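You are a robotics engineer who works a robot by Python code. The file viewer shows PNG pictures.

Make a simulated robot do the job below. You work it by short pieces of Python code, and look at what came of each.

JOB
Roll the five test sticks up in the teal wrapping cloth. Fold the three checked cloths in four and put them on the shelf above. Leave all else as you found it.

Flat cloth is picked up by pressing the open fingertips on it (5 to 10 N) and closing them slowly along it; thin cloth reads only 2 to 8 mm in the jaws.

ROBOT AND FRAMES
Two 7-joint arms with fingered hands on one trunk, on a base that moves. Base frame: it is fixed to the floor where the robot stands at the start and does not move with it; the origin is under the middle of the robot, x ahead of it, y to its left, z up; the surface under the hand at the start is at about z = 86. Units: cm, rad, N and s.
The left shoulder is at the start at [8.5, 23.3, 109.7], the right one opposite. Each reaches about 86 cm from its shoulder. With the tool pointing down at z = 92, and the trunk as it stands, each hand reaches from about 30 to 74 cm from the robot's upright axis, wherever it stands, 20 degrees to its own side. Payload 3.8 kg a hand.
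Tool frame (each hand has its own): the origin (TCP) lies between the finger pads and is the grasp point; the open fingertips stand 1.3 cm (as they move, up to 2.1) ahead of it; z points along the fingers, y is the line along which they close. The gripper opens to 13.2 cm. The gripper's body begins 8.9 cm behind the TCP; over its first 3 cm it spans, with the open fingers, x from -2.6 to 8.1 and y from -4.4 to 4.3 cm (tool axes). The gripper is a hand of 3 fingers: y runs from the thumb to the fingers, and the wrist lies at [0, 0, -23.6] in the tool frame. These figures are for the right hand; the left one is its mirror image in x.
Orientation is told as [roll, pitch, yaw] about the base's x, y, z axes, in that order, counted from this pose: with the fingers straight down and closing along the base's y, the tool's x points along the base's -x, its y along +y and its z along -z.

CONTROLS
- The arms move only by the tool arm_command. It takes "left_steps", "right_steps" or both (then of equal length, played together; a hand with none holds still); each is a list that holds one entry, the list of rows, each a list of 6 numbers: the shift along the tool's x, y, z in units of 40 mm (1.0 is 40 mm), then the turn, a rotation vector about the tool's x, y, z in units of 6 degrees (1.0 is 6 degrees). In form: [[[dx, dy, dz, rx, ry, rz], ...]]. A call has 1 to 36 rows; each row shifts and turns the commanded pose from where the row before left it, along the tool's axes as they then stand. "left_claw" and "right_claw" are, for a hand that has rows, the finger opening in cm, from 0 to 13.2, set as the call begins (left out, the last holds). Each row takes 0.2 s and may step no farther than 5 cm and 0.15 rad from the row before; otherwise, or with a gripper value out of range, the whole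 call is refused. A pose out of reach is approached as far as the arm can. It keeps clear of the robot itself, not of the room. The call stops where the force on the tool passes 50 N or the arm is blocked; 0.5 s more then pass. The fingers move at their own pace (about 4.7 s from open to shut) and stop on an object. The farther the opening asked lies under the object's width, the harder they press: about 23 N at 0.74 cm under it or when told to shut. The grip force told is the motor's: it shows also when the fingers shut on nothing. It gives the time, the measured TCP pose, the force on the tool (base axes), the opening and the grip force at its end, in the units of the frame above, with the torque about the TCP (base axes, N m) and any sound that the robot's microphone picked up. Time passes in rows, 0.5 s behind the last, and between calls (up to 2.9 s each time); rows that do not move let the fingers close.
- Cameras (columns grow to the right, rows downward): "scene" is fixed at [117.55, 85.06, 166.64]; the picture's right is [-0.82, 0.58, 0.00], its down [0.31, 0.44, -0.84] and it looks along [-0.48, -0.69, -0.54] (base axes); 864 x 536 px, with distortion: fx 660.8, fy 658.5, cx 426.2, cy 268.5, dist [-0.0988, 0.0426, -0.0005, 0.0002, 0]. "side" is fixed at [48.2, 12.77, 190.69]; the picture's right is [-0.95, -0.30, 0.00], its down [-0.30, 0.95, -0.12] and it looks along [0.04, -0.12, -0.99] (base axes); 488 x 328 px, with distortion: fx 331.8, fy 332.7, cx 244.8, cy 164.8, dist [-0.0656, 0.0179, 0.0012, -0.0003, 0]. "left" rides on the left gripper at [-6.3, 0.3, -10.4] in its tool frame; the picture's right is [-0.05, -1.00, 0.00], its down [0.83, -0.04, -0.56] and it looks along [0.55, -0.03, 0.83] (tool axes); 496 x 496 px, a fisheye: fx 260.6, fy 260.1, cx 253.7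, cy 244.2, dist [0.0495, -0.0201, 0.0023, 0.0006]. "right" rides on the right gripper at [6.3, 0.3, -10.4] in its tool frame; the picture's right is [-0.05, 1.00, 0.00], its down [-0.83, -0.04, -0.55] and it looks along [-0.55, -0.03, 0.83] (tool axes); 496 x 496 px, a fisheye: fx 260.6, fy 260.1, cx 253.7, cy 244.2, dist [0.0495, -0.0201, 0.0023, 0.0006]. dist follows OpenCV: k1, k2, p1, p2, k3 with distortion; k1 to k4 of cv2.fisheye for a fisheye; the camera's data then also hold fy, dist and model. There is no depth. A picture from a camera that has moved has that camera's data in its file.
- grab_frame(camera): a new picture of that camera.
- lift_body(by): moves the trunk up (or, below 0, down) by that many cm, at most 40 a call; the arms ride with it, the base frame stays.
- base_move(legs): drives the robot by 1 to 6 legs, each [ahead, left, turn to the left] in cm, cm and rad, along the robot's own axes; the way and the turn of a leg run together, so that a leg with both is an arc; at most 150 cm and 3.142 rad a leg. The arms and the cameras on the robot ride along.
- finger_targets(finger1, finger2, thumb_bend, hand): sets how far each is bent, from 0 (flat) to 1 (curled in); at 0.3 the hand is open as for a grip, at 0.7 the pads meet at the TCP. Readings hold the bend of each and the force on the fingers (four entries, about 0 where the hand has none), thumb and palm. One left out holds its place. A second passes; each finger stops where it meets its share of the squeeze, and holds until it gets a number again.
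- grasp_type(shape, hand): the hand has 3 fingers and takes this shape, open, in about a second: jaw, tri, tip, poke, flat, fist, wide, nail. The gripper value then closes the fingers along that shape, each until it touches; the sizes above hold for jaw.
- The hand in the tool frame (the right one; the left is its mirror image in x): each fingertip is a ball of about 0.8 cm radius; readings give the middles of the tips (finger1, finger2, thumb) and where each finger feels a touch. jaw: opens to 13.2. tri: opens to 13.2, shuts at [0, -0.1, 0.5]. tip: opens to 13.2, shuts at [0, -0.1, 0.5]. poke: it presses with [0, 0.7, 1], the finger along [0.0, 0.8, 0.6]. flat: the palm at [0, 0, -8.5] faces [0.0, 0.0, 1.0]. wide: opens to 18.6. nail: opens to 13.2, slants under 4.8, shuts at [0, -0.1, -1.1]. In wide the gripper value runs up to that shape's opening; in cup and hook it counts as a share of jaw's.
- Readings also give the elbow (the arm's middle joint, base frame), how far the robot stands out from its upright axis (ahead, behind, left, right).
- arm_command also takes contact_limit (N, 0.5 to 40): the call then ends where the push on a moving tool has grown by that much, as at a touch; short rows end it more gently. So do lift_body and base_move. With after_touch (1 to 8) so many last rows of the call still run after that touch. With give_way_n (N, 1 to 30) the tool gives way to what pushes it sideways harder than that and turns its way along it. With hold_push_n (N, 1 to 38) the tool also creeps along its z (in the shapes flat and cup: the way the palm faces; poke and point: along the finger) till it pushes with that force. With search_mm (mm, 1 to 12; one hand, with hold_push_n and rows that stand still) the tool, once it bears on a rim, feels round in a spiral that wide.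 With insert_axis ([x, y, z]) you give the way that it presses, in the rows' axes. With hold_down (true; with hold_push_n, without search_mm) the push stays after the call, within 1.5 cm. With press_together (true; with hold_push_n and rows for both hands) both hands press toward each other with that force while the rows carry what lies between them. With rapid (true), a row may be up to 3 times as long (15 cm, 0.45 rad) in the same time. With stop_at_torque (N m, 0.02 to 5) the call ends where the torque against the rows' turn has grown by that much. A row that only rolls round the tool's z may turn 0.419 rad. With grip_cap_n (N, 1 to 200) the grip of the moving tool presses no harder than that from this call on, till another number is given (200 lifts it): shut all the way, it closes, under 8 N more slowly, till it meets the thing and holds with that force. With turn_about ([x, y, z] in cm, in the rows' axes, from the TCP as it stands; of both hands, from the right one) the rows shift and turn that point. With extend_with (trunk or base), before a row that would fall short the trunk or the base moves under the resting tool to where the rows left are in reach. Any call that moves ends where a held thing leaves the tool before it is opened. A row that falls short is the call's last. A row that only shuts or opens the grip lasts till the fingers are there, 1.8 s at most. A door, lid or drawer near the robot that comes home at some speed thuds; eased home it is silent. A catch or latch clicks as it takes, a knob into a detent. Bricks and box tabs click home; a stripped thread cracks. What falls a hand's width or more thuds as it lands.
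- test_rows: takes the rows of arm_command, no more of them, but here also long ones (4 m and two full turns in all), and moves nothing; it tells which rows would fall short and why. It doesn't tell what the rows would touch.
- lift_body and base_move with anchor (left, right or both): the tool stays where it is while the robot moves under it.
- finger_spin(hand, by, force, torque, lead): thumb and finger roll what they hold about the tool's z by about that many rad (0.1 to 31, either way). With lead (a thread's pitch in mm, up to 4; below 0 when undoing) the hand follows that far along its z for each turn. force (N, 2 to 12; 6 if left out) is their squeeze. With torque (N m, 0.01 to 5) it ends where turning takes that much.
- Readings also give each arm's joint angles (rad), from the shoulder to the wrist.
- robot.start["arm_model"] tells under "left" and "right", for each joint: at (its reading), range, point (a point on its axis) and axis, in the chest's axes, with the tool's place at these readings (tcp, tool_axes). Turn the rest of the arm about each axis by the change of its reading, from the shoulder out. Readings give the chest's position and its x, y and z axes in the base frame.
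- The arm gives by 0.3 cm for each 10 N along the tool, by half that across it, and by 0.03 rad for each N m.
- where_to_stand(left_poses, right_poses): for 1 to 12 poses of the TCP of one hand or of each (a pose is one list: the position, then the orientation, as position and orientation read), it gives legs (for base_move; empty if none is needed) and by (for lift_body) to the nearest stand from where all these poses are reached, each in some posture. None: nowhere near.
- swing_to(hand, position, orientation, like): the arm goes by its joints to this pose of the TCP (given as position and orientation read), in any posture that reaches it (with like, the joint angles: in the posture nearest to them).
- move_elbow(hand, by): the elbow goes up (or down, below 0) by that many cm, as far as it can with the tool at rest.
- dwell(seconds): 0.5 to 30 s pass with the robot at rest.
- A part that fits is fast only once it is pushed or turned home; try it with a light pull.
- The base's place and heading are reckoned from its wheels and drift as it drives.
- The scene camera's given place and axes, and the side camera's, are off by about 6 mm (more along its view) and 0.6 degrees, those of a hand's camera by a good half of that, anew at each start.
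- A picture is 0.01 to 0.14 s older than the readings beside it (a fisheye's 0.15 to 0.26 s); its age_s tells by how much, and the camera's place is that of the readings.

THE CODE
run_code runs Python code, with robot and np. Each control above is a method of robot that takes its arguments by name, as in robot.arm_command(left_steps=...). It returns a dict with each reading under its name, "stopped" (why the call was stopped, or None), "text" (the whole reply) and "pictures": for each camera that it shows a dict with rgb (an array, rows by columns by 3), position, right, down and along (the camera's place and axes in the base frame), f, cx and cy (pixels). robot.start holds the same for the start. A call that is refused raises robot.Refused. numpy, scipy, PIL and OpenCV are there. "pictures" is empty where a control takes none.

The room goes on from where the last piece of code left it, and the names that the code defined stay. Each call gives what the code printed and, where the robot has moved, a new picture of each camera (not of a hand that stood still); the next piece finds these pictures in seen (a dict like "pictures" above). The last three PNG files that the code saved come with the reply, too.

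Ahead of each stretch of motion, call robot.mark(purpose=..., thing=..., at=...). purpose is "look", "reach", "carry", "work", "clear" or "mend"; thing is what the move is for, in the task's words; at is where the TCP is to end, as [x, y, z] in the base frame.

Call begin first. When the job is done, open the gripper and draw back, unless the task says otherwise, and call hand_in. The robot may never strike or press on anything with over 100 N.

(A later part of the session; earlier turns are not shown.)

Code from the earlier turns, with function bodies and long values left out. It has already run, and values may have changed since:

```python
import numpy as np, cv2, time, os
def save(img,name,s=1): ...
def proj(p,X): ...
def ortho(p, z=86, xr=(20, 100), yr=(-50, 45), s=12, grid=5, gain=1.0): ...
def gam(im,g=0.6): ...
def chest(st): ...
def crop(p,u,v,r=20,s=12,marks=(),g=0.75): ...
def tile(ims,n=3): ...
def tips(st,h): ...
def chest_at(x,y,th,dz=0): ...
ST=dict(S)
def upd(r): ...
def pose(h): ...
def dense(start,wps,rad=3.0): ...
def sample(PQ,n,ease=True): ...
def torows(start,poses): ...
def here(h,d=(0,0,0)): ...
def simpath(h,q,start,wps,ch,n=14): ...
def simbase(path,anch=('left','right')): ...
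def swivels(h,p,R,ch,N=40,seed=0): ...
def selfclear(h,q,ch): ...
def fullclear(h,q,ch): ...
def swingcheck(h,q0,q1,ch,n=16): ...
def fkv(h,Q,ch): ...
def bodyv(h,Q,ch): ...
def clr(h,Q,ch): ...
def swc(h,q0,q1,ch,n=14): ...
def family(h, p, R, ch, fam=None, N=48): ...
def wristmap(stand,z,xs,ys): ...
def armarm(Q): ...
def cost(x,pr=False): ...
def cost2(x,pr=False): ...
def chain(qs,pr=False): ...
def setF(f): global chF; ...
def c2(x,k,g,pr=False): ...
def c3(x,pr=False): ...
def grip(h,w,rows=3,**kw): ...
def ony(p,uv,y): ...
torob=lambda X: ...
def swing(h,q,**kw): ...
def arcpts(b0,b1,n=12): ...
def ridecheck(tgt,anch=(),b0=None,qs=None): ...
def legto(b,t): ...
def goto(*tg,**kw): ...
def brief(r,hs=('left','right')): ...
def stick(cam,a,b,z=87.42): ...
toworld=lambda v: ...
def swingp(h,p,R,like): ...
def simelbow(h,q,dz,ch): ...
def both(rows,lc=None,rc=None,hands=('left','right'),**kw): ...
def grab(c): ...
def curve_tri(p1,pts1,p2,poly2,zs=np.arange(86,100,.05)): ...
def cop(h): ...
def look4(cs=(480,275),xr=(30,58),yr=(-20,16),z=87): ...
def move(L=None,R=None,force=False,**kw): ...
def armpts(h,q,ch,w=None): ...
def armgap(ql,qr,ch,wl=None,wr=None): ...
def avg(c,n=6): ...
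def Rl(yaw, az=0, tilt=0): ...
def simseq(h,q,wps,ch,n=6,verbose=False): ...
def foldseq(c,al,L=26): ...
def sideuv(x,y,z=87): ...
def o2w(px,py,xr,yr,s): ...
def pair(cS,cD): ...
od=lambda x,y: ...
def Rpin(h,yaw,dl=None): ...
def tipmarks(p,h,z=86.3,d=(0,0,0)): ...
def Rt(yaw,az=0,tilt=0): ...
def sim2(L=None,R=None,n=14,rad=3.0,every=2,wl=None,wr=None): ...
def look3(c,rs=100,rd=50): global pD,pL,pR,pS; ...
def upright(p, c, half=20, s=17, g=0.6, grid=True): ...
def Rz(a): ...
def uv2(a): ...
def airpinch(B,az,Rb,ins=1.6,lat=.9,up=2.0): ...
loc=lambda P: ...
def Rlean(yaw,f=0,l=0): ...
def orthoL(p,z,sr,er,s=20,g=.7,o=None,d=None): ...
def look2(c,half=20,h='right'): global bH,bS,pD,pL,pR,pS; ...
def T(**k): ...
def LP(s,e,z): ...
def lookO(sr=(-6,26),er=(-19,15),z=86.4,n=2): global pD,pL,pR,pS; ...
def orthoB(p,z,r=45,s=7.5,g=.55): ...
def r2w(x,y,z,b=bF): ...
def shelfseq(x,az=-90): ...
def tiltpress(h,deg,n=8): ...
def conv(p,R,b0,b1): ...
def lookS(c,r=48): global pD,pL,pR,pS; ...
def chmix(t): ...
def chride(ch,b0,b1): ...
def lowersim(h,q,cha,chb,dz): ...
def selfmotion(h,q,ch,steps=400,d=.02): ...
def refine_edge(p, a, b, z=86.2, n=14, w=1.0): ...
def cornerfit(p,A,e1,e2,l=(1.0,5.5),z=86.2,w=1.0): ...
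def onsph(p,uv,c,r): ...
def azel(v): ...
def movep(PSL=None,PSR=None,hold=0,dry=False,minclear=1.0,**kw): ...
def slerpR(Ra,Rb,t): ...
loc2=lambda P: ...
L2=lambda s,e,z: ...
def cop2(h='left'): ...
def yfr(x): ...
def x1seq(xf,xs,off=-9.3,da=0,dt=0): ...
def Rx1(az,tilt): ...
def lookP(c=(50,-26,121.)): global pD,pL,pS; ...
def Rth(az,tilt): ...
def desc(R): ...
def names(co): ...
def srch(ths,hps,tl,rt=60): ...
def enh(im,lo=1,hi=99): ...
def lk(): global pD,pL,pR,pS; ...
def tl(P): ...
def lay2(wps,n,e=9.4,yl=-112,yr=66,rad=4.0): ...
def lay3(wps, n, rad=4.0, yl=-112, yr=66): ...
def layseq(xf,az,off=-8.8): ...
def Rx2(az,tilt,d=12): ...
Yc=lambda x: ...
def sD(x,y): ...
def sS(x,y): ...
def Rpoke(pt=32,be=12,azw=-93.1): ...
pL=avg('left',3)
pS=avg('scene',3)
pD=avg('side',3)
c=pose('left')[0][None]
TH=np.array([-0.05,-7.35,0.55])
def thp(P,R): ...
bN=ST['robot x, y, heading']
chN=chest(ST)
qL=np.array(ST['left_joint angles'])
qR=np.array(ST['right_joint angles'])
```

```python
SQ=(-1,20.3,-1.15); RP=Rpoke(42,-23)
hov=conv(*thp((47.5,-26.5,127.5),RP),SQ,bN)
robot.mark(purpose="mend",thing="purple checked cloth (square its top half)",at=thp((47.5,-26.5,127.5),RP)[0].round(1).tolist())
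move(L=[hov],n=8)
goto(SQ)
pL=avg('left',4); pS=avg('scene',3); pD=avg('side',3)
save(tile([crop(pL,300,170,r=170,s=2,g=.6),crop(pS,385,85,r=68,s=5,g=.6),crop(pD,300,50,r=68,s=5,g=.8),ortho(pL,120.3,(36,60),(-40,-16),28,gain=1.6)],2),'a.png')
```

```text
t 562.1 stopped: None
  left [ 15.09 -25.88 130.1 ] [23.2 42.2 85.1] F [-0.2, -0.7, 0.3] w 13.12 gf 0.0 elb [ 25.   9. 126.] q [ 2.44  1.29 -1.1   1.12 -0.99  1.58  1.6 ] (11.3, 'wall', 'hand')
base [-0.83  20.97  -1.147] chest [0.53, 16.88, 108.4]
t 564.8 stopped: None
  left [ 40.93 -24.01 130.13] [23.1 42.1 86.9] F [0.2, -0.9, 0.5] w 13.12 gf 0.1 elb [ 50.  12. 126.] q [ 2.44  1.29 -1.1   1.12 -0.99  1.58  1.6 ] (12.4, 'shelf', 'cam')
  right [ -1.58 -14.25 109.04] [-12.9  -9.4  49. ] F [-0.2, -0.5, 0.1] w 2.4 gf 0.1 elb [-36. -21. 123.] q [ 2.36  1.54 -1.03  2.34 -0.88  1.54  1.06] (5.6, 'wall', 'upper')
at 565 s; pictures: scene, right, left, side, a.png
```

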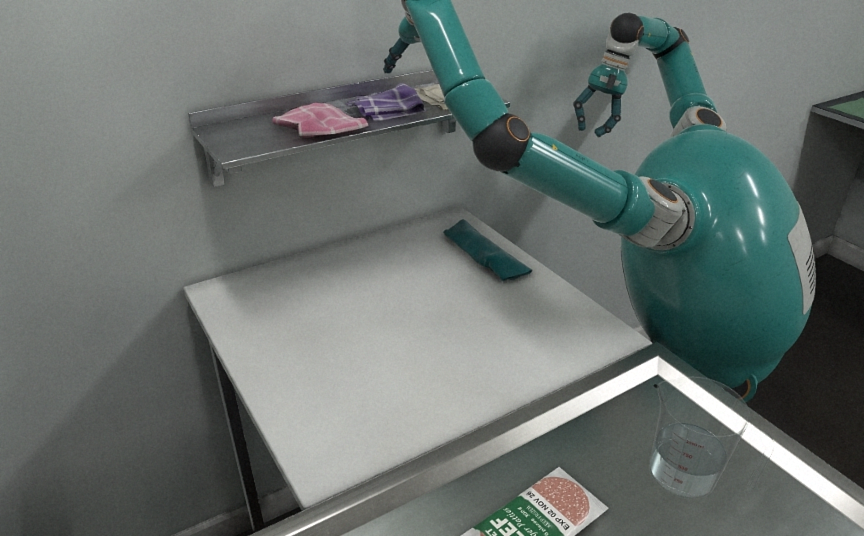

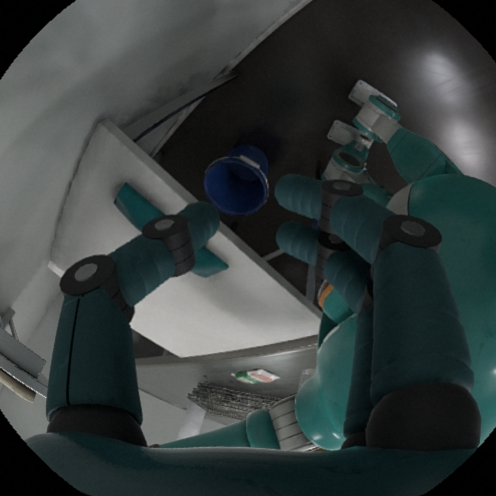

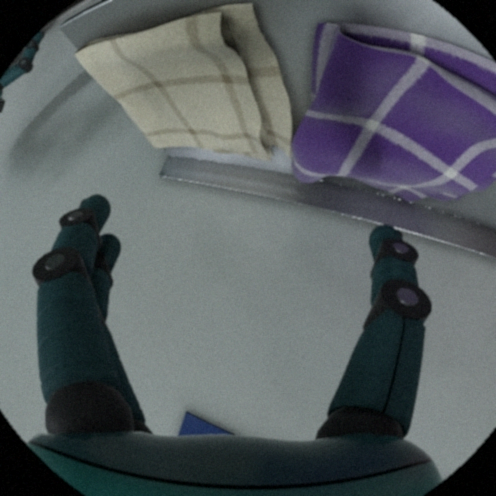

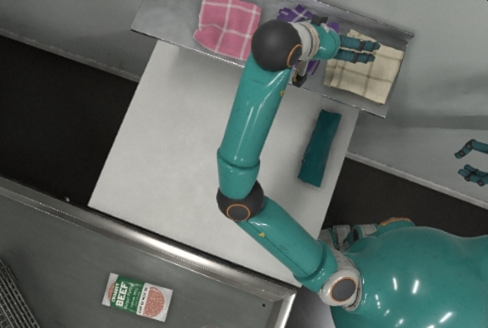

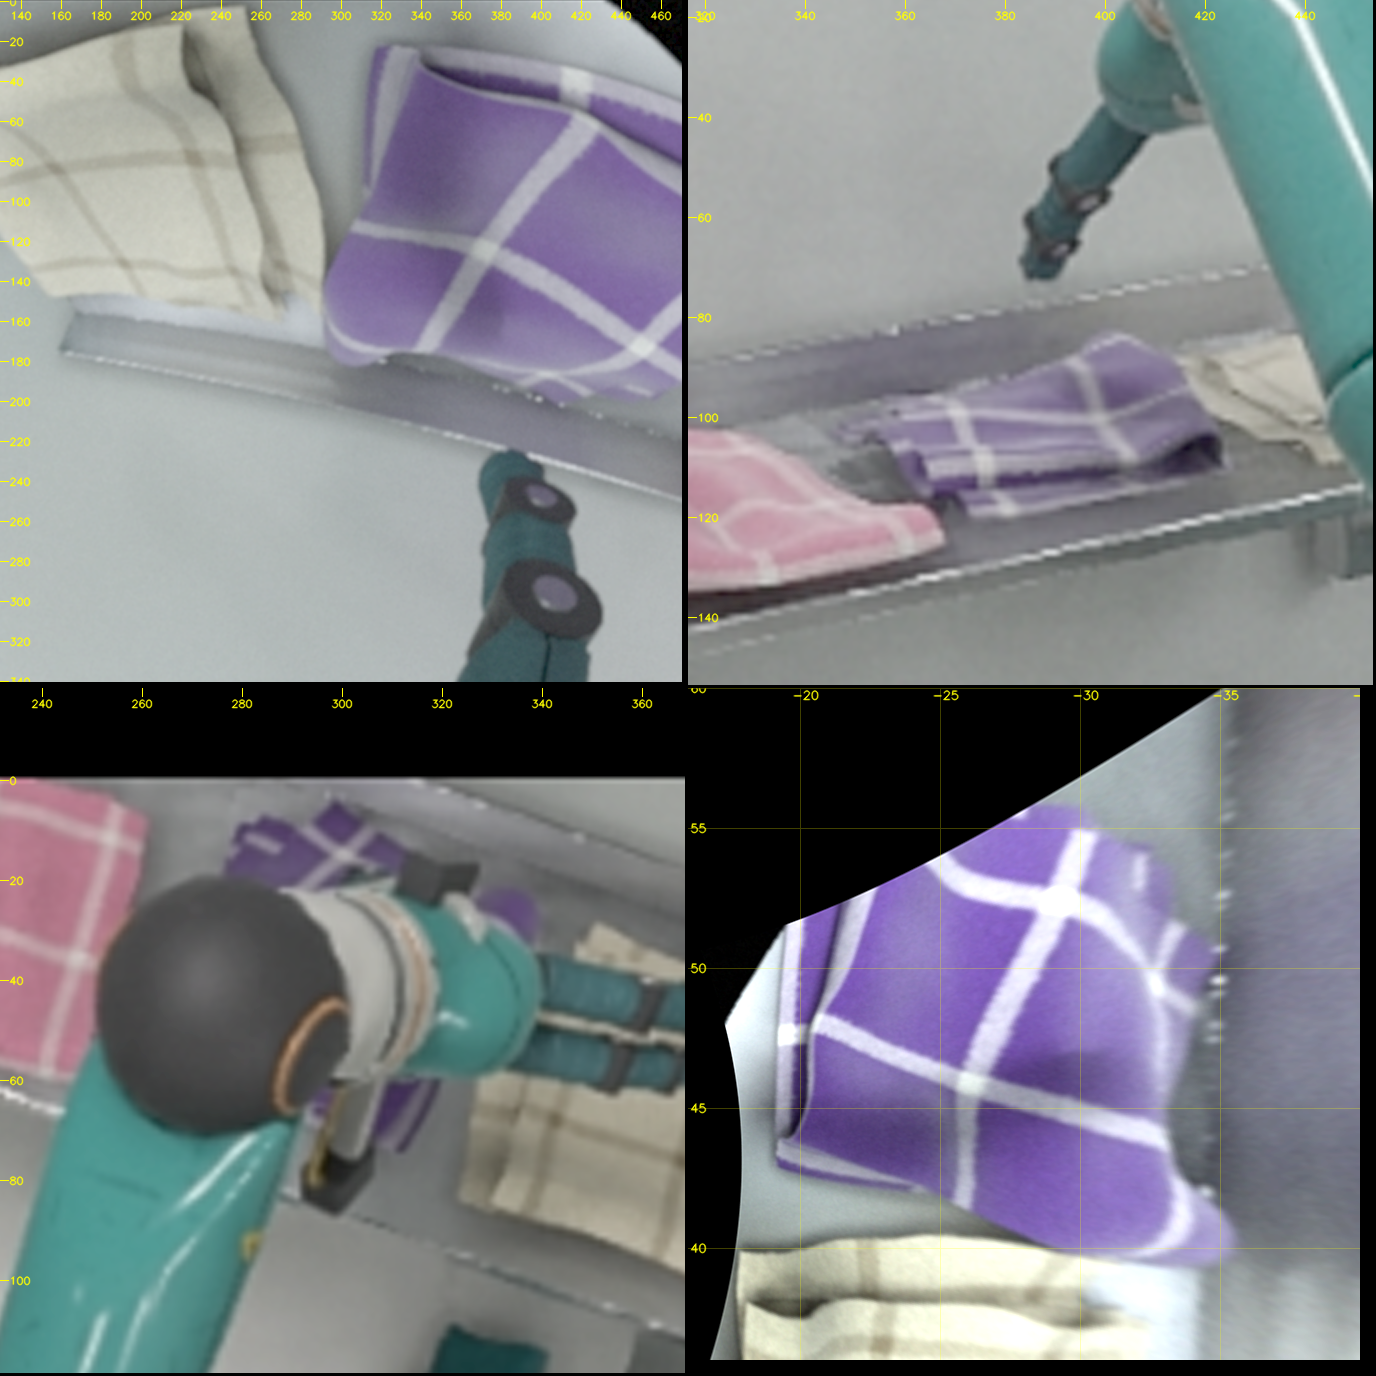

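```python
TH=np.array(ST['left_fingertips'][2]); print(TH)
tg=thp((49.8,-33.0,123.0),RP)
robot.mark(purpose="mend",thing="purple checked cloth (square its top half)",at=tg[0].round(1).tolist())
move(L=[tg],n=9,hold=1)
def lkq():
    global pL,pS,pD
    pL=avg('left',5); pS=avg('scene',4); pD=avg('side',3); t=tips(ST,'left')[2]; print('thumb',t.round(2),ST['left_fingertips'][2])
    m=np.array([t,[t[0],t[1],120.2]])
    save(tile([crop(pL,385,215,r=84,s=4,g=.55,marks=proj(pL,m)),crop(pS,368,97,r=33,s=10,g=.6,marks=proj(pS,m+[-.55,-.8,0])),crop(pD,300,34,r=42,s=8,g=.7),ortho(pL,120.3,(36,60),(-40,-16),28,gain=1.6)],2),'a.png')
lkq()
```

```text
[ 0.   -7.42  0.38]
t 566.9 stopped: None
  left [ 43.42 -30.47 125.35] [23.1 42.1 86.9] F [0.2, -0.4, 0.2] w 13.12 gf 0.1 elb [ 49.   7. 124.] q [ 2.35  1.16 -1.12  0.92 -1.02  1.52  1.44] (6.9, 'shelf', 'cam')
thumb [ 49.97 -33.01 122.93] [0.0, -7.42, 0.38]
at 567 s; pictures: scene, left, side, a.png
```

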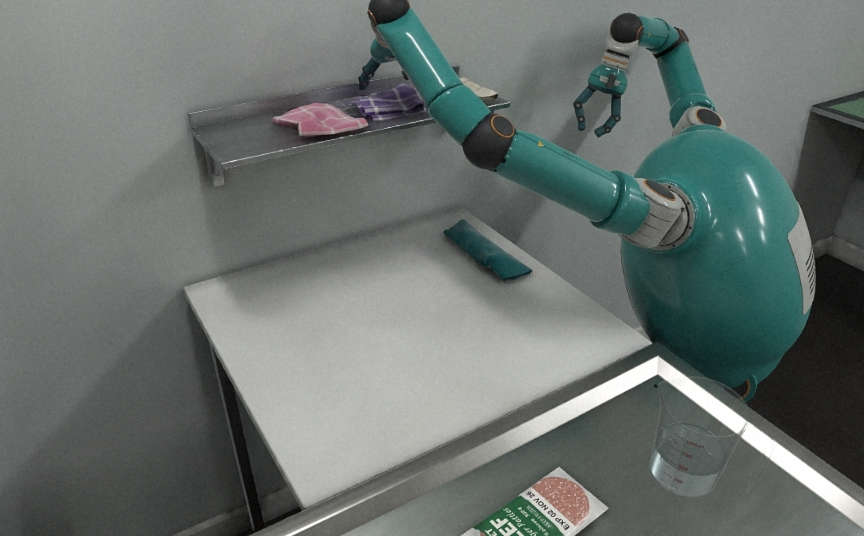

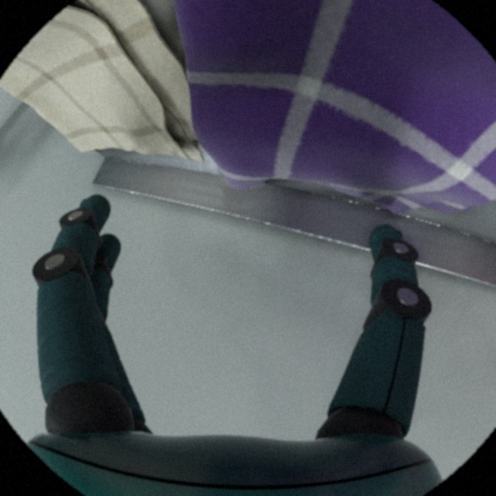

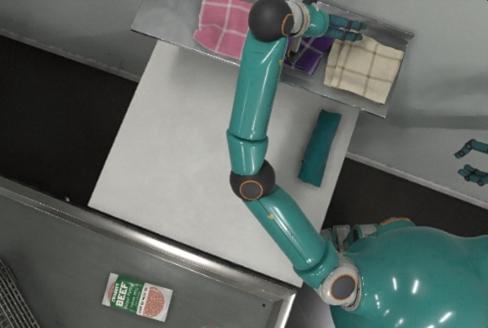

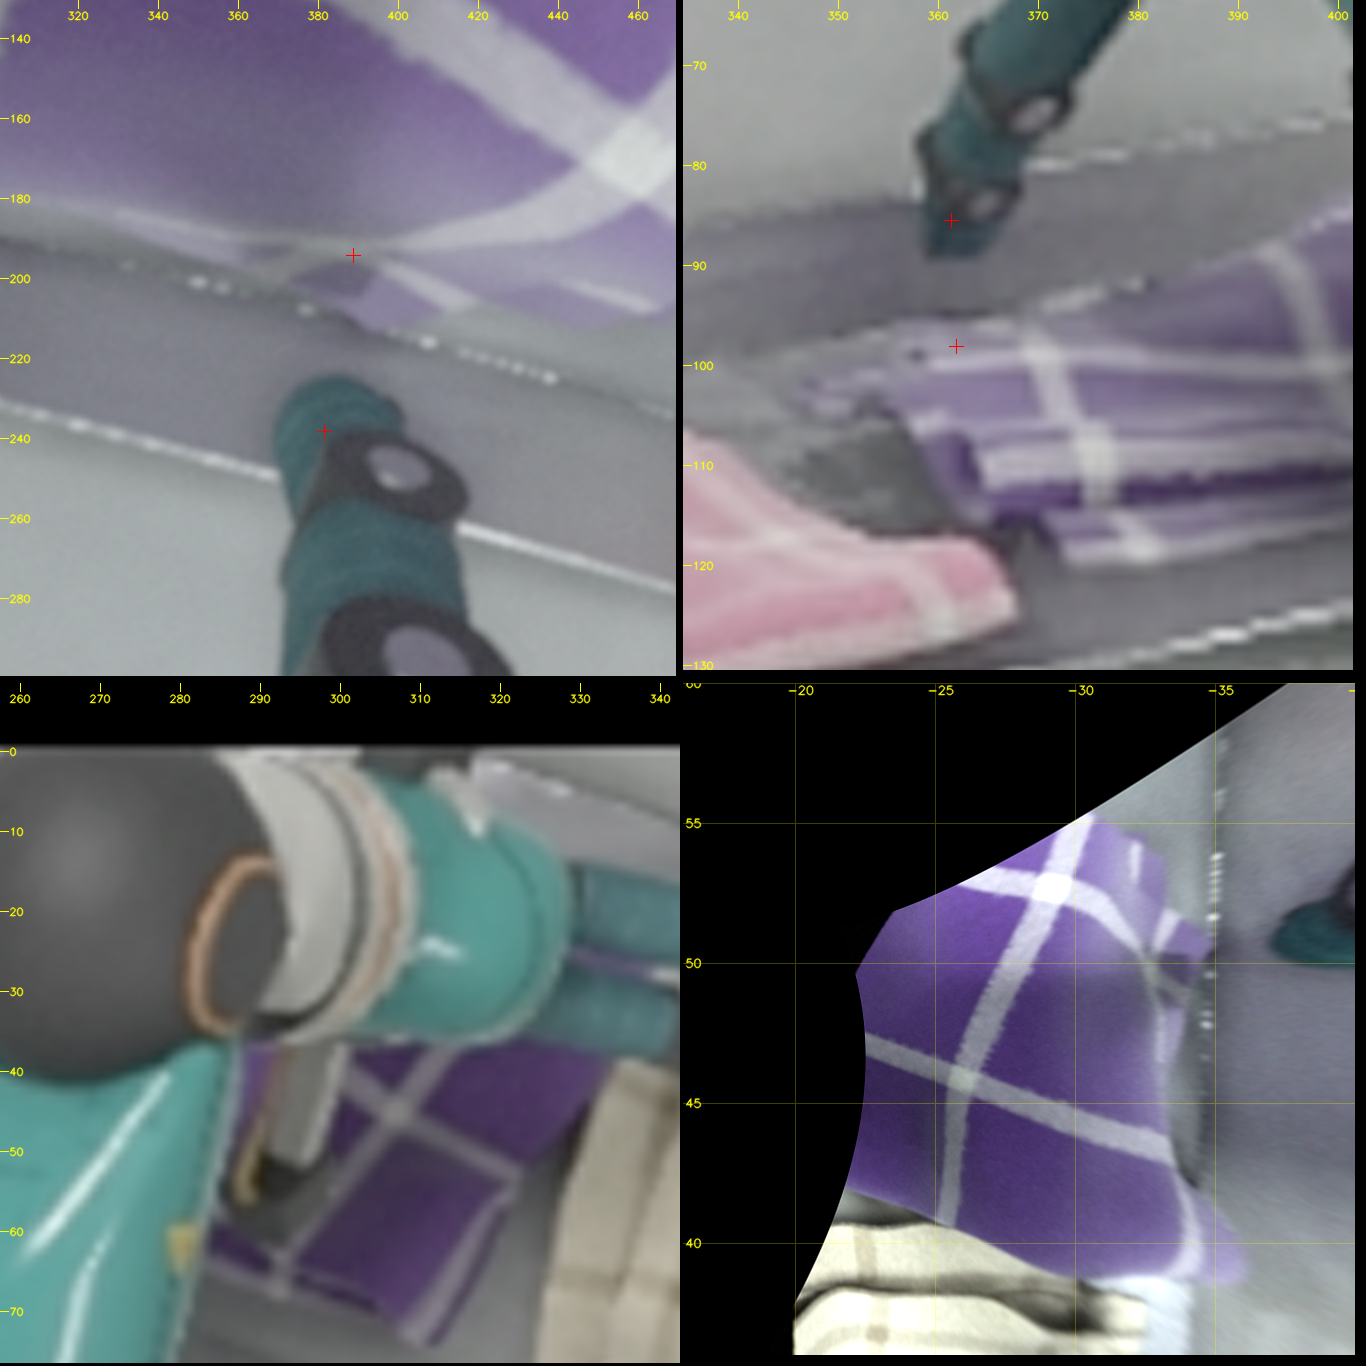

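```python
F0=np.array(ST['left_force'])
PLs=sample(dense(pose('left'),[thp((50.1,-33.75,121.7),RP),thp((50.1,-33.75,120.5),RP)],0.4),9)
robot.mark(purpose="mend",thing="purple checked cloth (square its top half)",at=PLs[-1][0].round(1).tolist())
movep(PLs,None,contact_limit=2.5)
print(np.array(ST['left_force'])-F0); lkq()
```

```text
sim left (4.5, 'shelf', 'cam') 0.0 margin 0.49 [ 2.29  1.18 -1.12  0.98 -1.02  1.46  1.44]
t 569.2 stopped: stopped in row 9 (left hand): the force on the tool changed by as much as was asked; the commanded pose now lies on the row's line, as far along as the tool got
  left [ 43.5  -31.17 123.42] [23.  42.2 86.8] F [0.0, -0.4, 0.4] w 13.07 gf 0.0 elb [ 49.   7. 123.] q [ 2.3   1.18 -1.12  0.97 -1.02  1.47  1.43] (4.9, 'shelf', 'cam')
[-0.2  0.   0.2]
thumb [ 50.05 -33.72 121.02] [0.0, -7.42, 0.38]
at 569 s; pictures: scene, left, side, a.png
```

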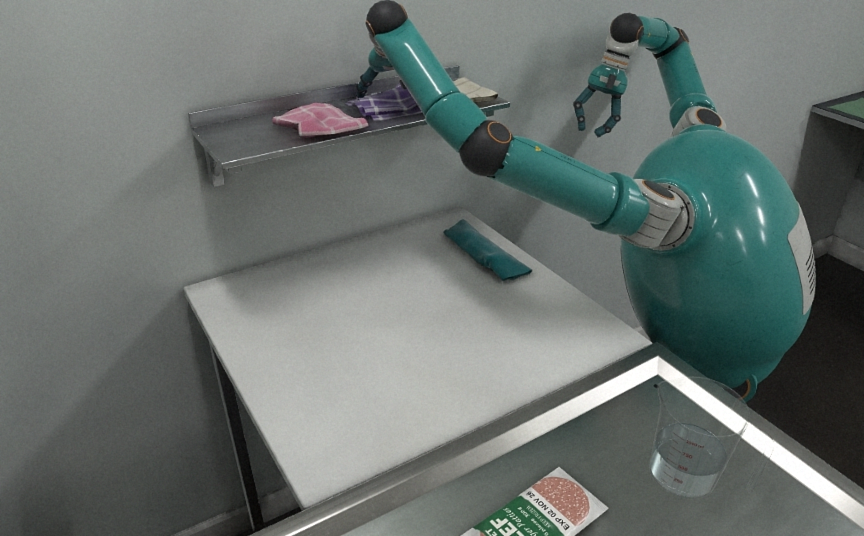

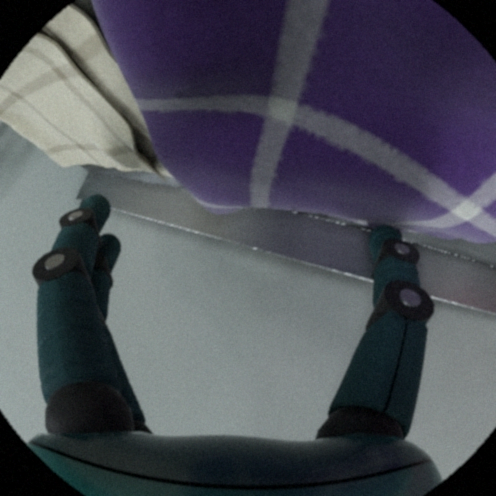

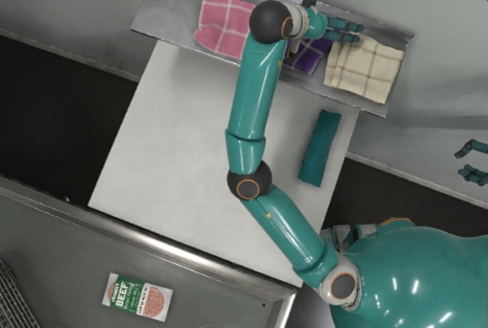

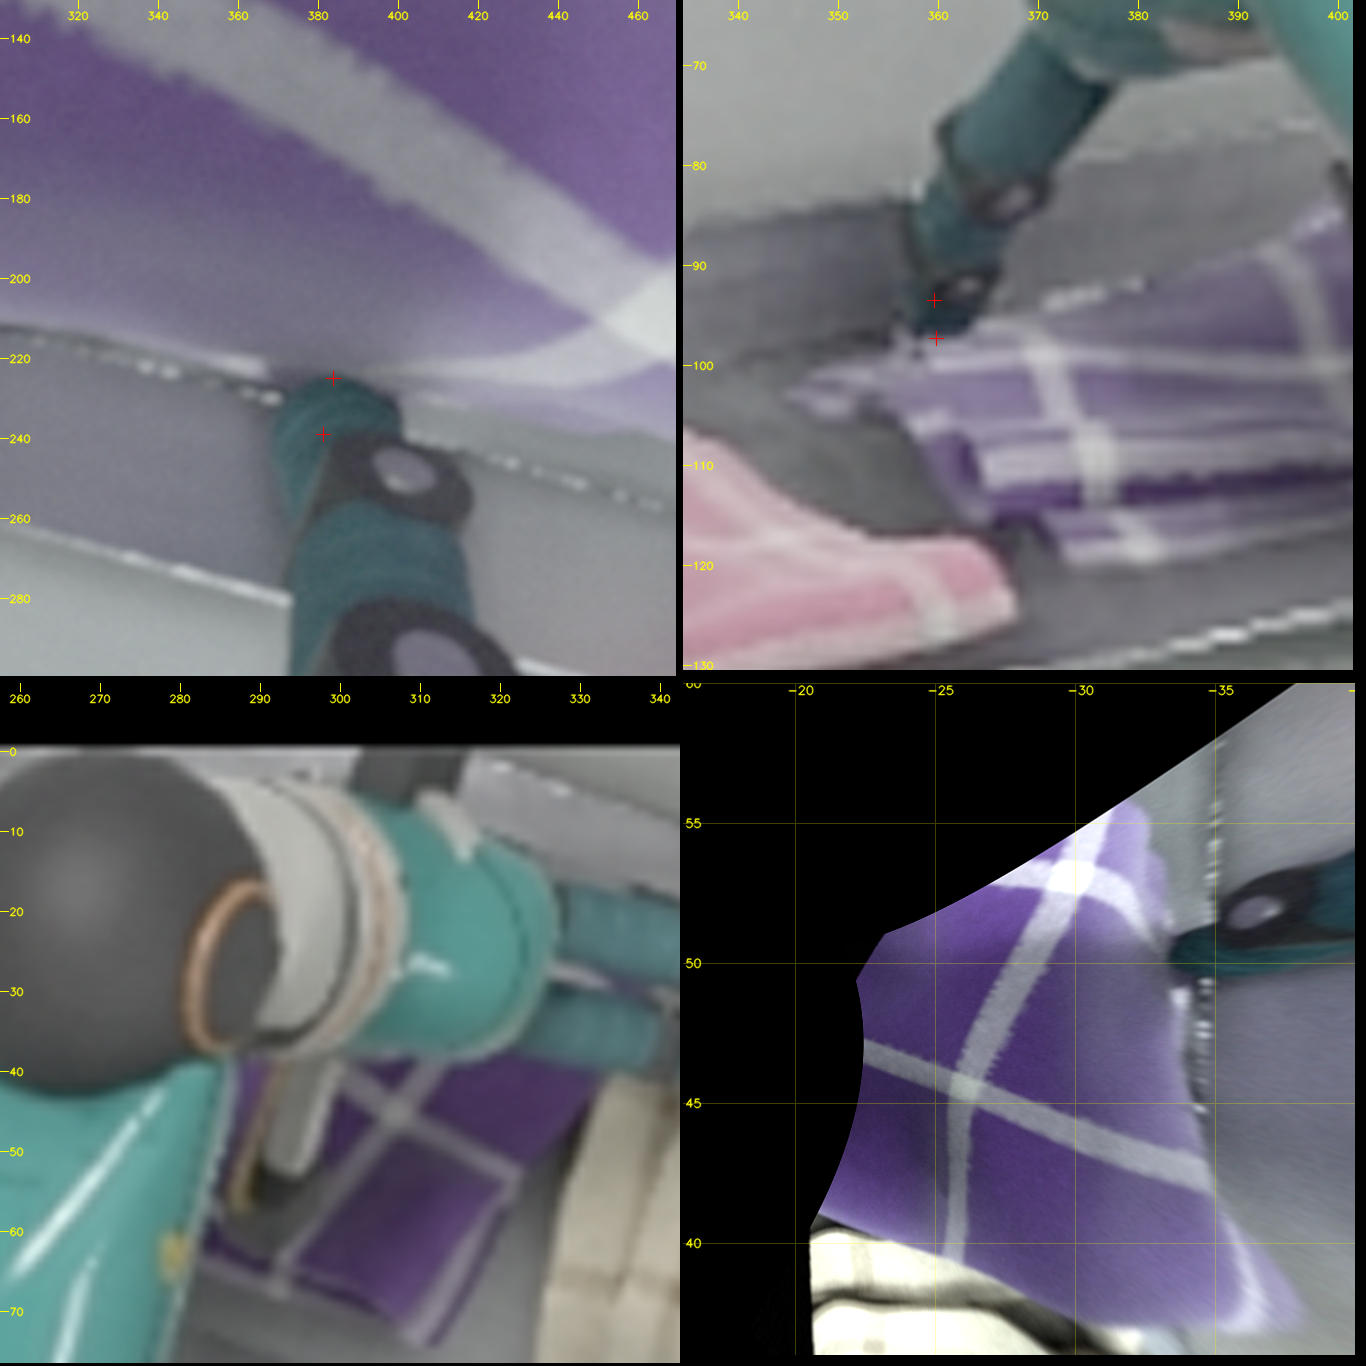

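```python
pl,RL_=pose('left'); print(pl,tips(ST,'left')[2].round(2),ST['time'])
robot.mark(purpose="mend",thing="purple checked cloth (square its top half)",at=(pl+[3.5,0.1,0]).round(1).tolist())
dn=(RL_.T@np.array([0,0,-1.])).round(3).tolist()
def dragrows(d,n,pre=3): 
    v=(pose('left')[1].T@np.array(d,float))/4/n
    return [[0.]*6]*pre+[[*v.round(5).tolist(),0,0,0]]*n
try:
    r=upd(robot.arm_command(left_steps=[dragrows((2.0,0.05,0),7)],hold_push_n=3,insert_axis=dn)); brief(r,('left',))
    print(np.array(ST['left_force'])-F0); lkq()
except robot.Refused as e: print('refused',e)
```

```text
[ 43.5  -31.17 123.42] [ 50.05 -33.72 121.02] 569.2
t 571.8 stopped: None
  left [ 45.43 -31.09 123.4 ] [22.8 42.3 86.6] F [-1.0, -0.1, 3.6] w 13.12 gf 0.1 elb [ 49.   7. 123.] q [ 2.3   1.16 -1.12  0.89 -1.03  1.51  1.37] (4.9, 'shelf', 'cam')
[-1.2  0.3  3.4]
thumb [ 51.98 -33.66 121.02] [0.0, -7.42, 0.38]
at 572 s; pictures: scene, left, side, a.png
```

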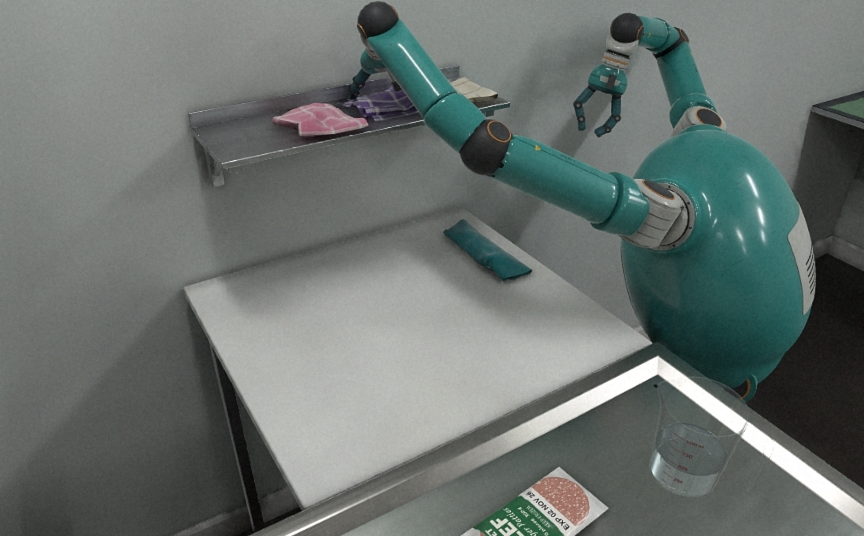

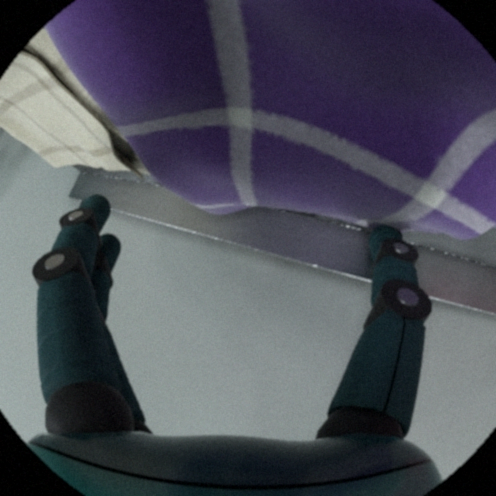

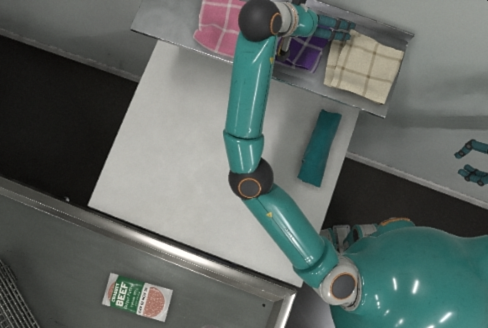

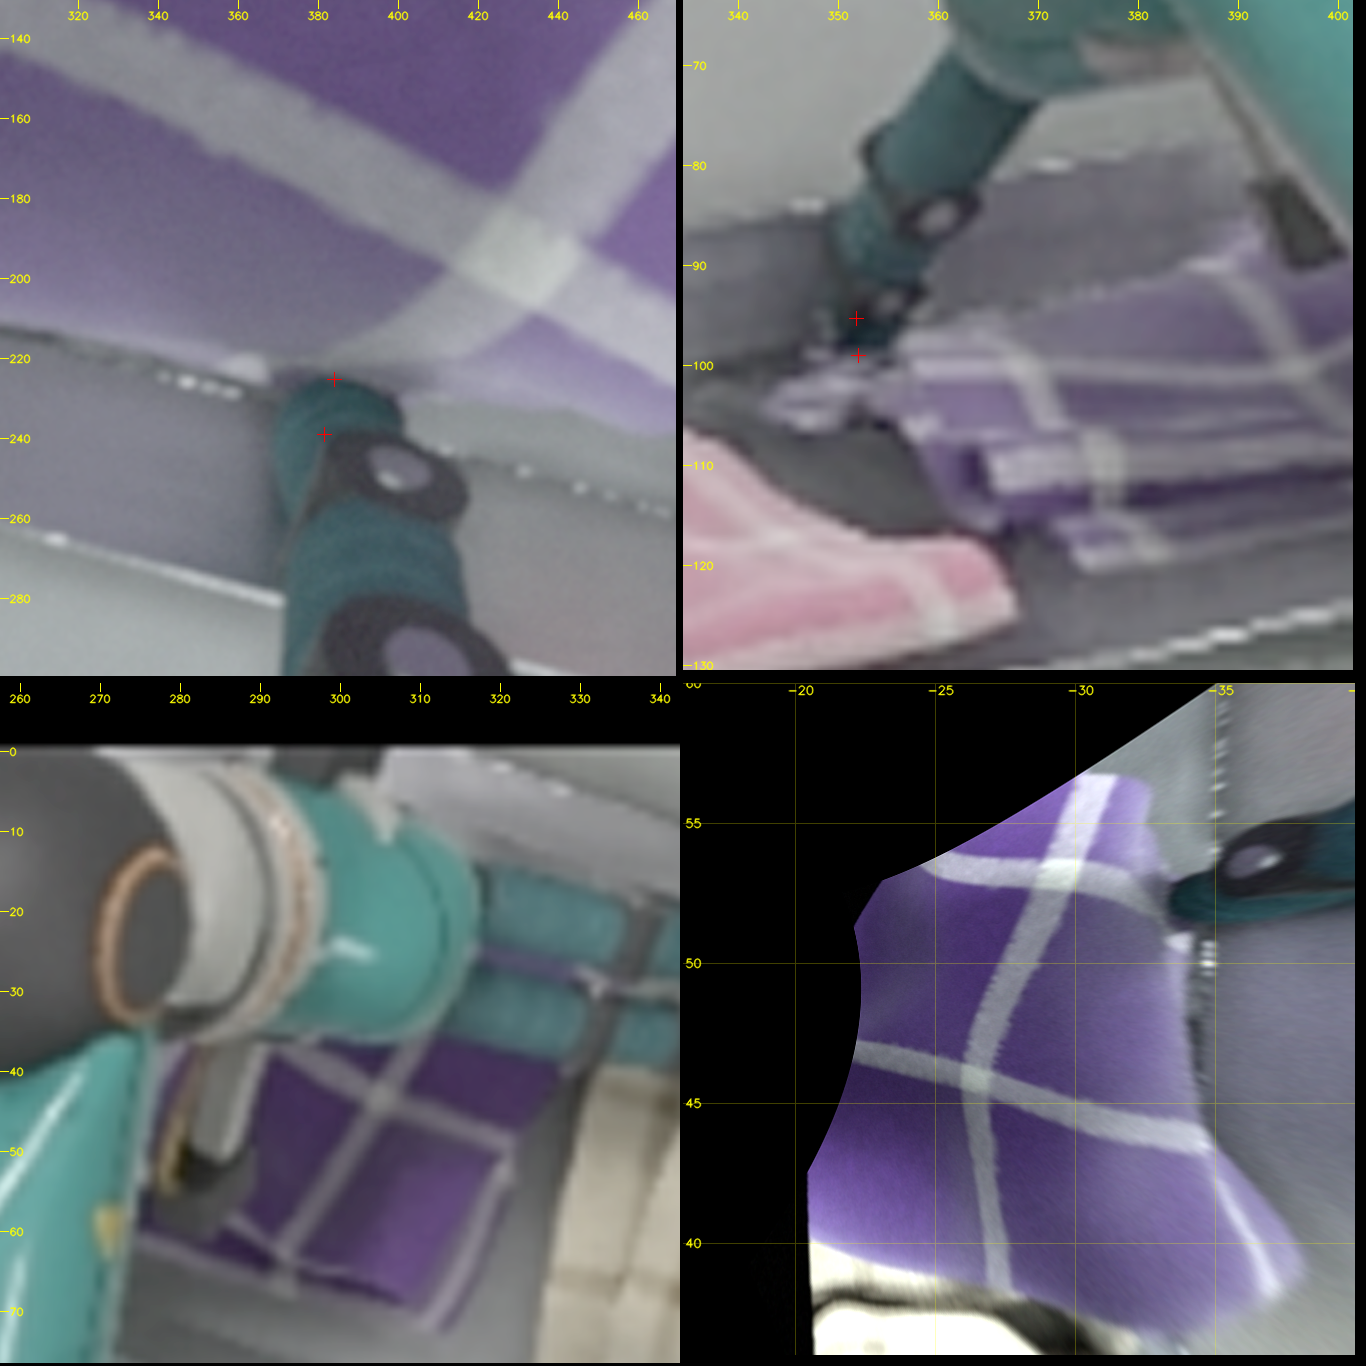

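```python
r=upd(robot.arm_command(left_steps=[dragrows((2.4,0.0,0),8,pre=0)],hold_push_n=3,insert_axis=dn)); brief(r,('left',))
print(np.array(ST['left_force'])-F0); lkq()
```

```text
t 573.7 stopped: None
  left [ 47.86 -31.14 123.38] [22.8 42.3 86.7] F [-0.9, -0.1, 3.1] w 13.12 gf 0.0 elb [ 48.   6. 123.] q [ 2.31  1.13 -1.12  0.74 -1.03  1.56  1.28] (4.9, 'shelf', 'cam')
[-1.1  0.3  2.9]
thumb [ 54.42 -33.69 120.99] [0.0, -7.42, 0.38]
at 574 s; pictures: scene, left, side, a.png
```

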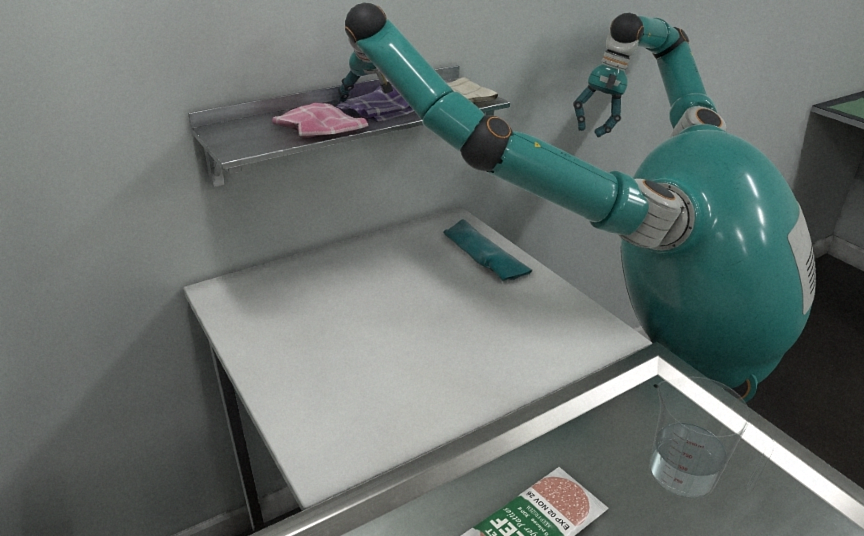

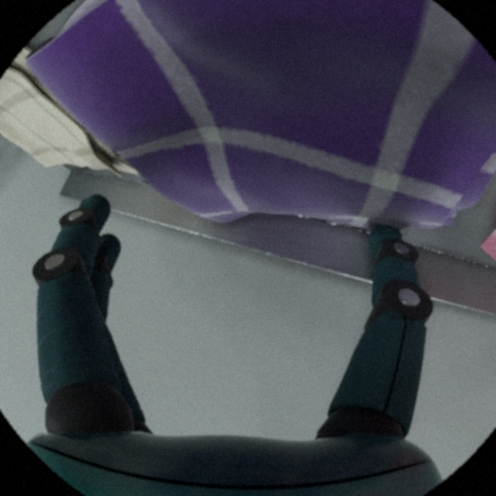

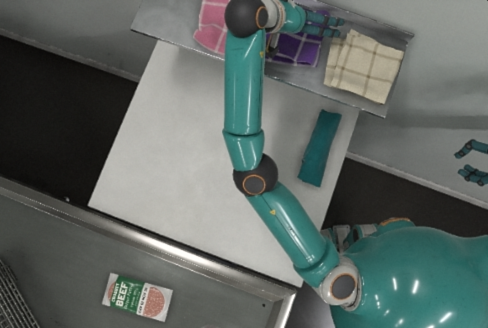

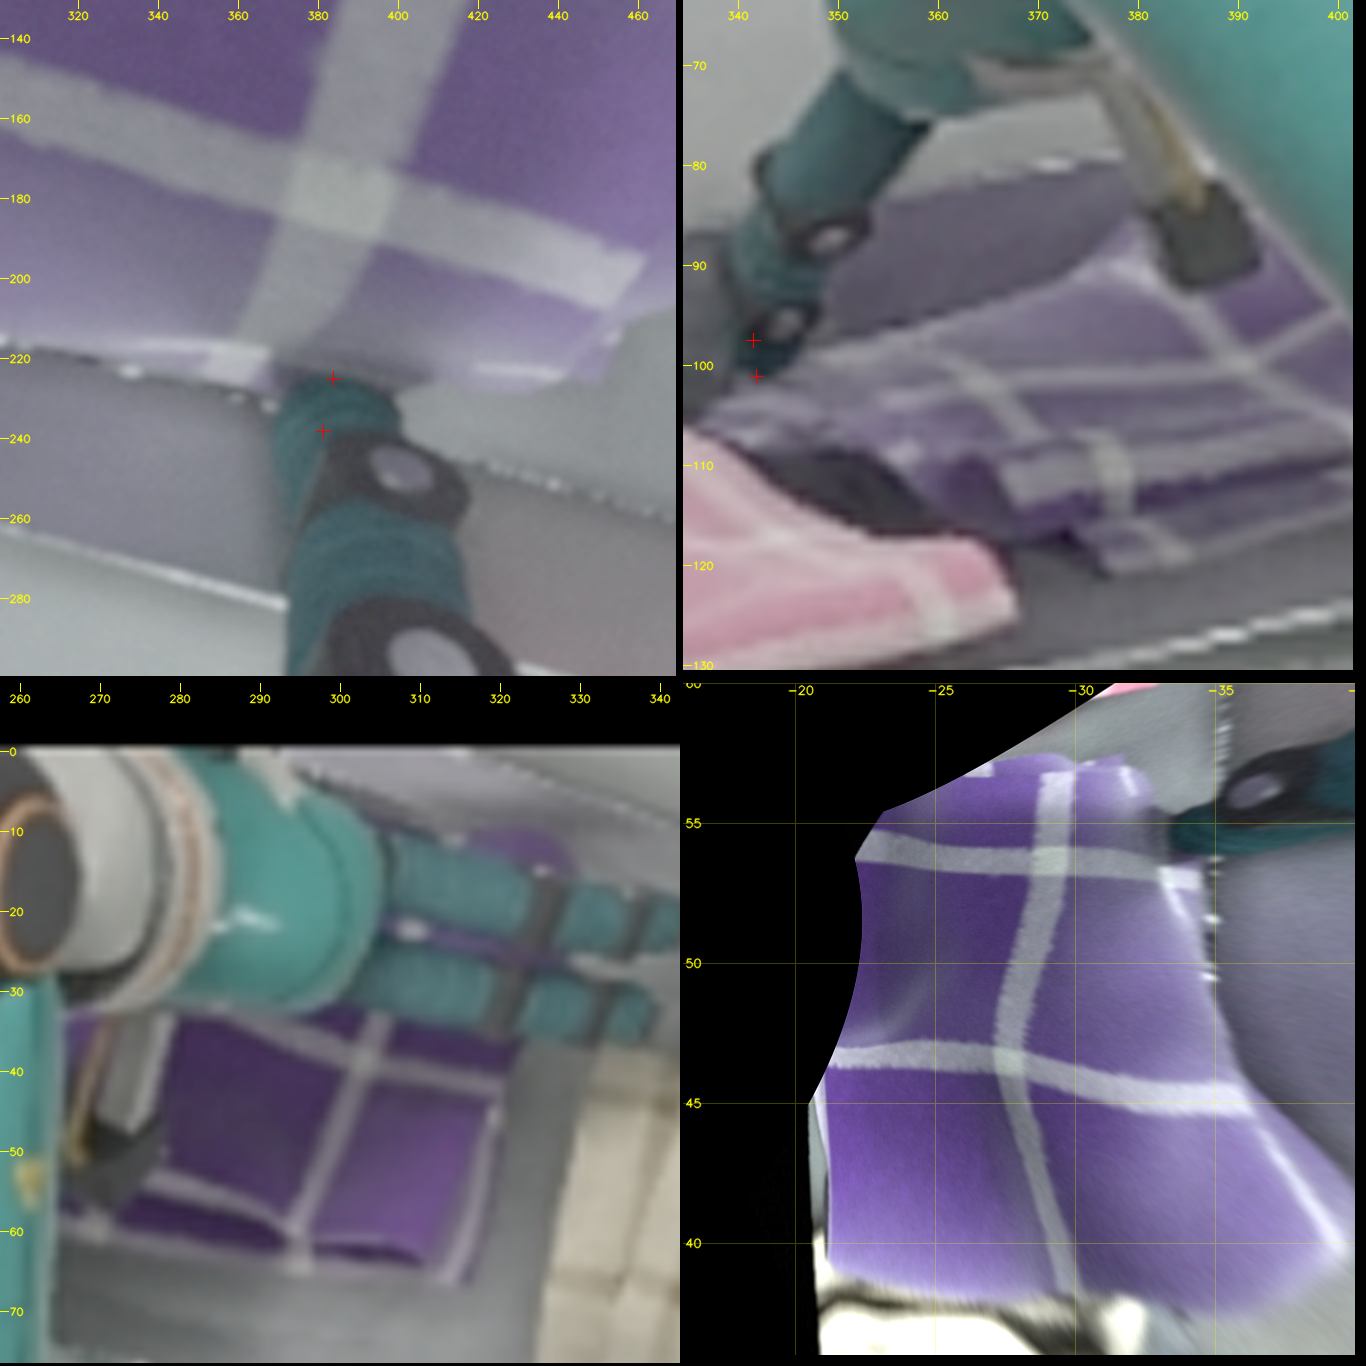

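```python
WL=[thp((54.3,-33.3,123.2),RP),thp((52,-24,128),RP),((38,-6,126),Rt(55,-85,34)),((33,2,121),Rt(40,-65,25))]
sim2(WL,None,n=18,every=3,rad=2.0)
robot.mark(purpose="clear",thing="purple checked cloth (draw back from the shelf)",at=[33,2,121])
move(L=WL,n=20,hold=1,rad=2.0)
pD=avg('side',8); pS=avg('scene',8)
save(np.vstack([gam(cv2.resize(pD['rgb'][0:115,185:415],None,fx=8,fy=8,interpolation=cv2.INTER_CUBIC),.7),gam(cv2.resize(pS['rgb'][65:150,268:498],None,fx=8,fy=8,interpolation=cv2.INTER_CUBIC),.6)]),'a.png')
save(ortho(pD,120.6,(22,74),(-40,-12),26,gain=1.4),'b.png')
```

```text
l [ 47. -27. 128.] q[ 2.39  1.22 -1.11  0.86 -1.02  1.63  1.39] e0.0 (9.6, 'shelf', 'cam') self19 |  (33.9, 'upper', 'upper')
l [ 45. -20. 130.] q[ 2.44  1.39 -1.08  1.15 -1.01  1.67  1.51] e0.0 (14.5, 'shelf', 'cam') self20 |  (33.9, 'upper', 'upper')
l [ 42. -14. 128.] q[ 2.49  1.52 -1.07  1.51 -1.08  1.71  1.55] e0.0 (16.0, 'shelf', 'hand') self20 |  (33.9, 'upper', 'upper')
l [ 39.  -8. 127.] q[ 2.57  1.6  -1.03  1.81 -1.12  1.8   1.58] e0.0 (18.0, 'frz', 'upper') self21 |  (31.9, 'fing', 'hand')
l [ 36.  -2. 124.] q[ 2.64  1.61 -1.    2.03 -1.03  1.92  1.6 ] e0.0 (18.1, 'frz', 'upper') self18 |  (31.5, 'fing', 'hand')
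l [ 33.   2. 121.] q[ 2.78  1.6  -1.08  2.17 -0.9   1.97  1.62] e0.0 (18.2, 'frz', 'upper') self14 |  (32.5, 'fing', 'hand')
t 578.4 stopped: None
  left [ 33.     2.06 121.15] [-24.    6.1  39. ] F [0.2, -0.9, -0.1] w 13.06 gf 0.0 elb [ 52.  22. 127.] q [ 2.69  1.57 -0.97  2.16 -0.9   2.01  1.65] (18.1, 'frz', 'upper')
at 578 s; pictures: scene, left, side, a.png, b.png
```

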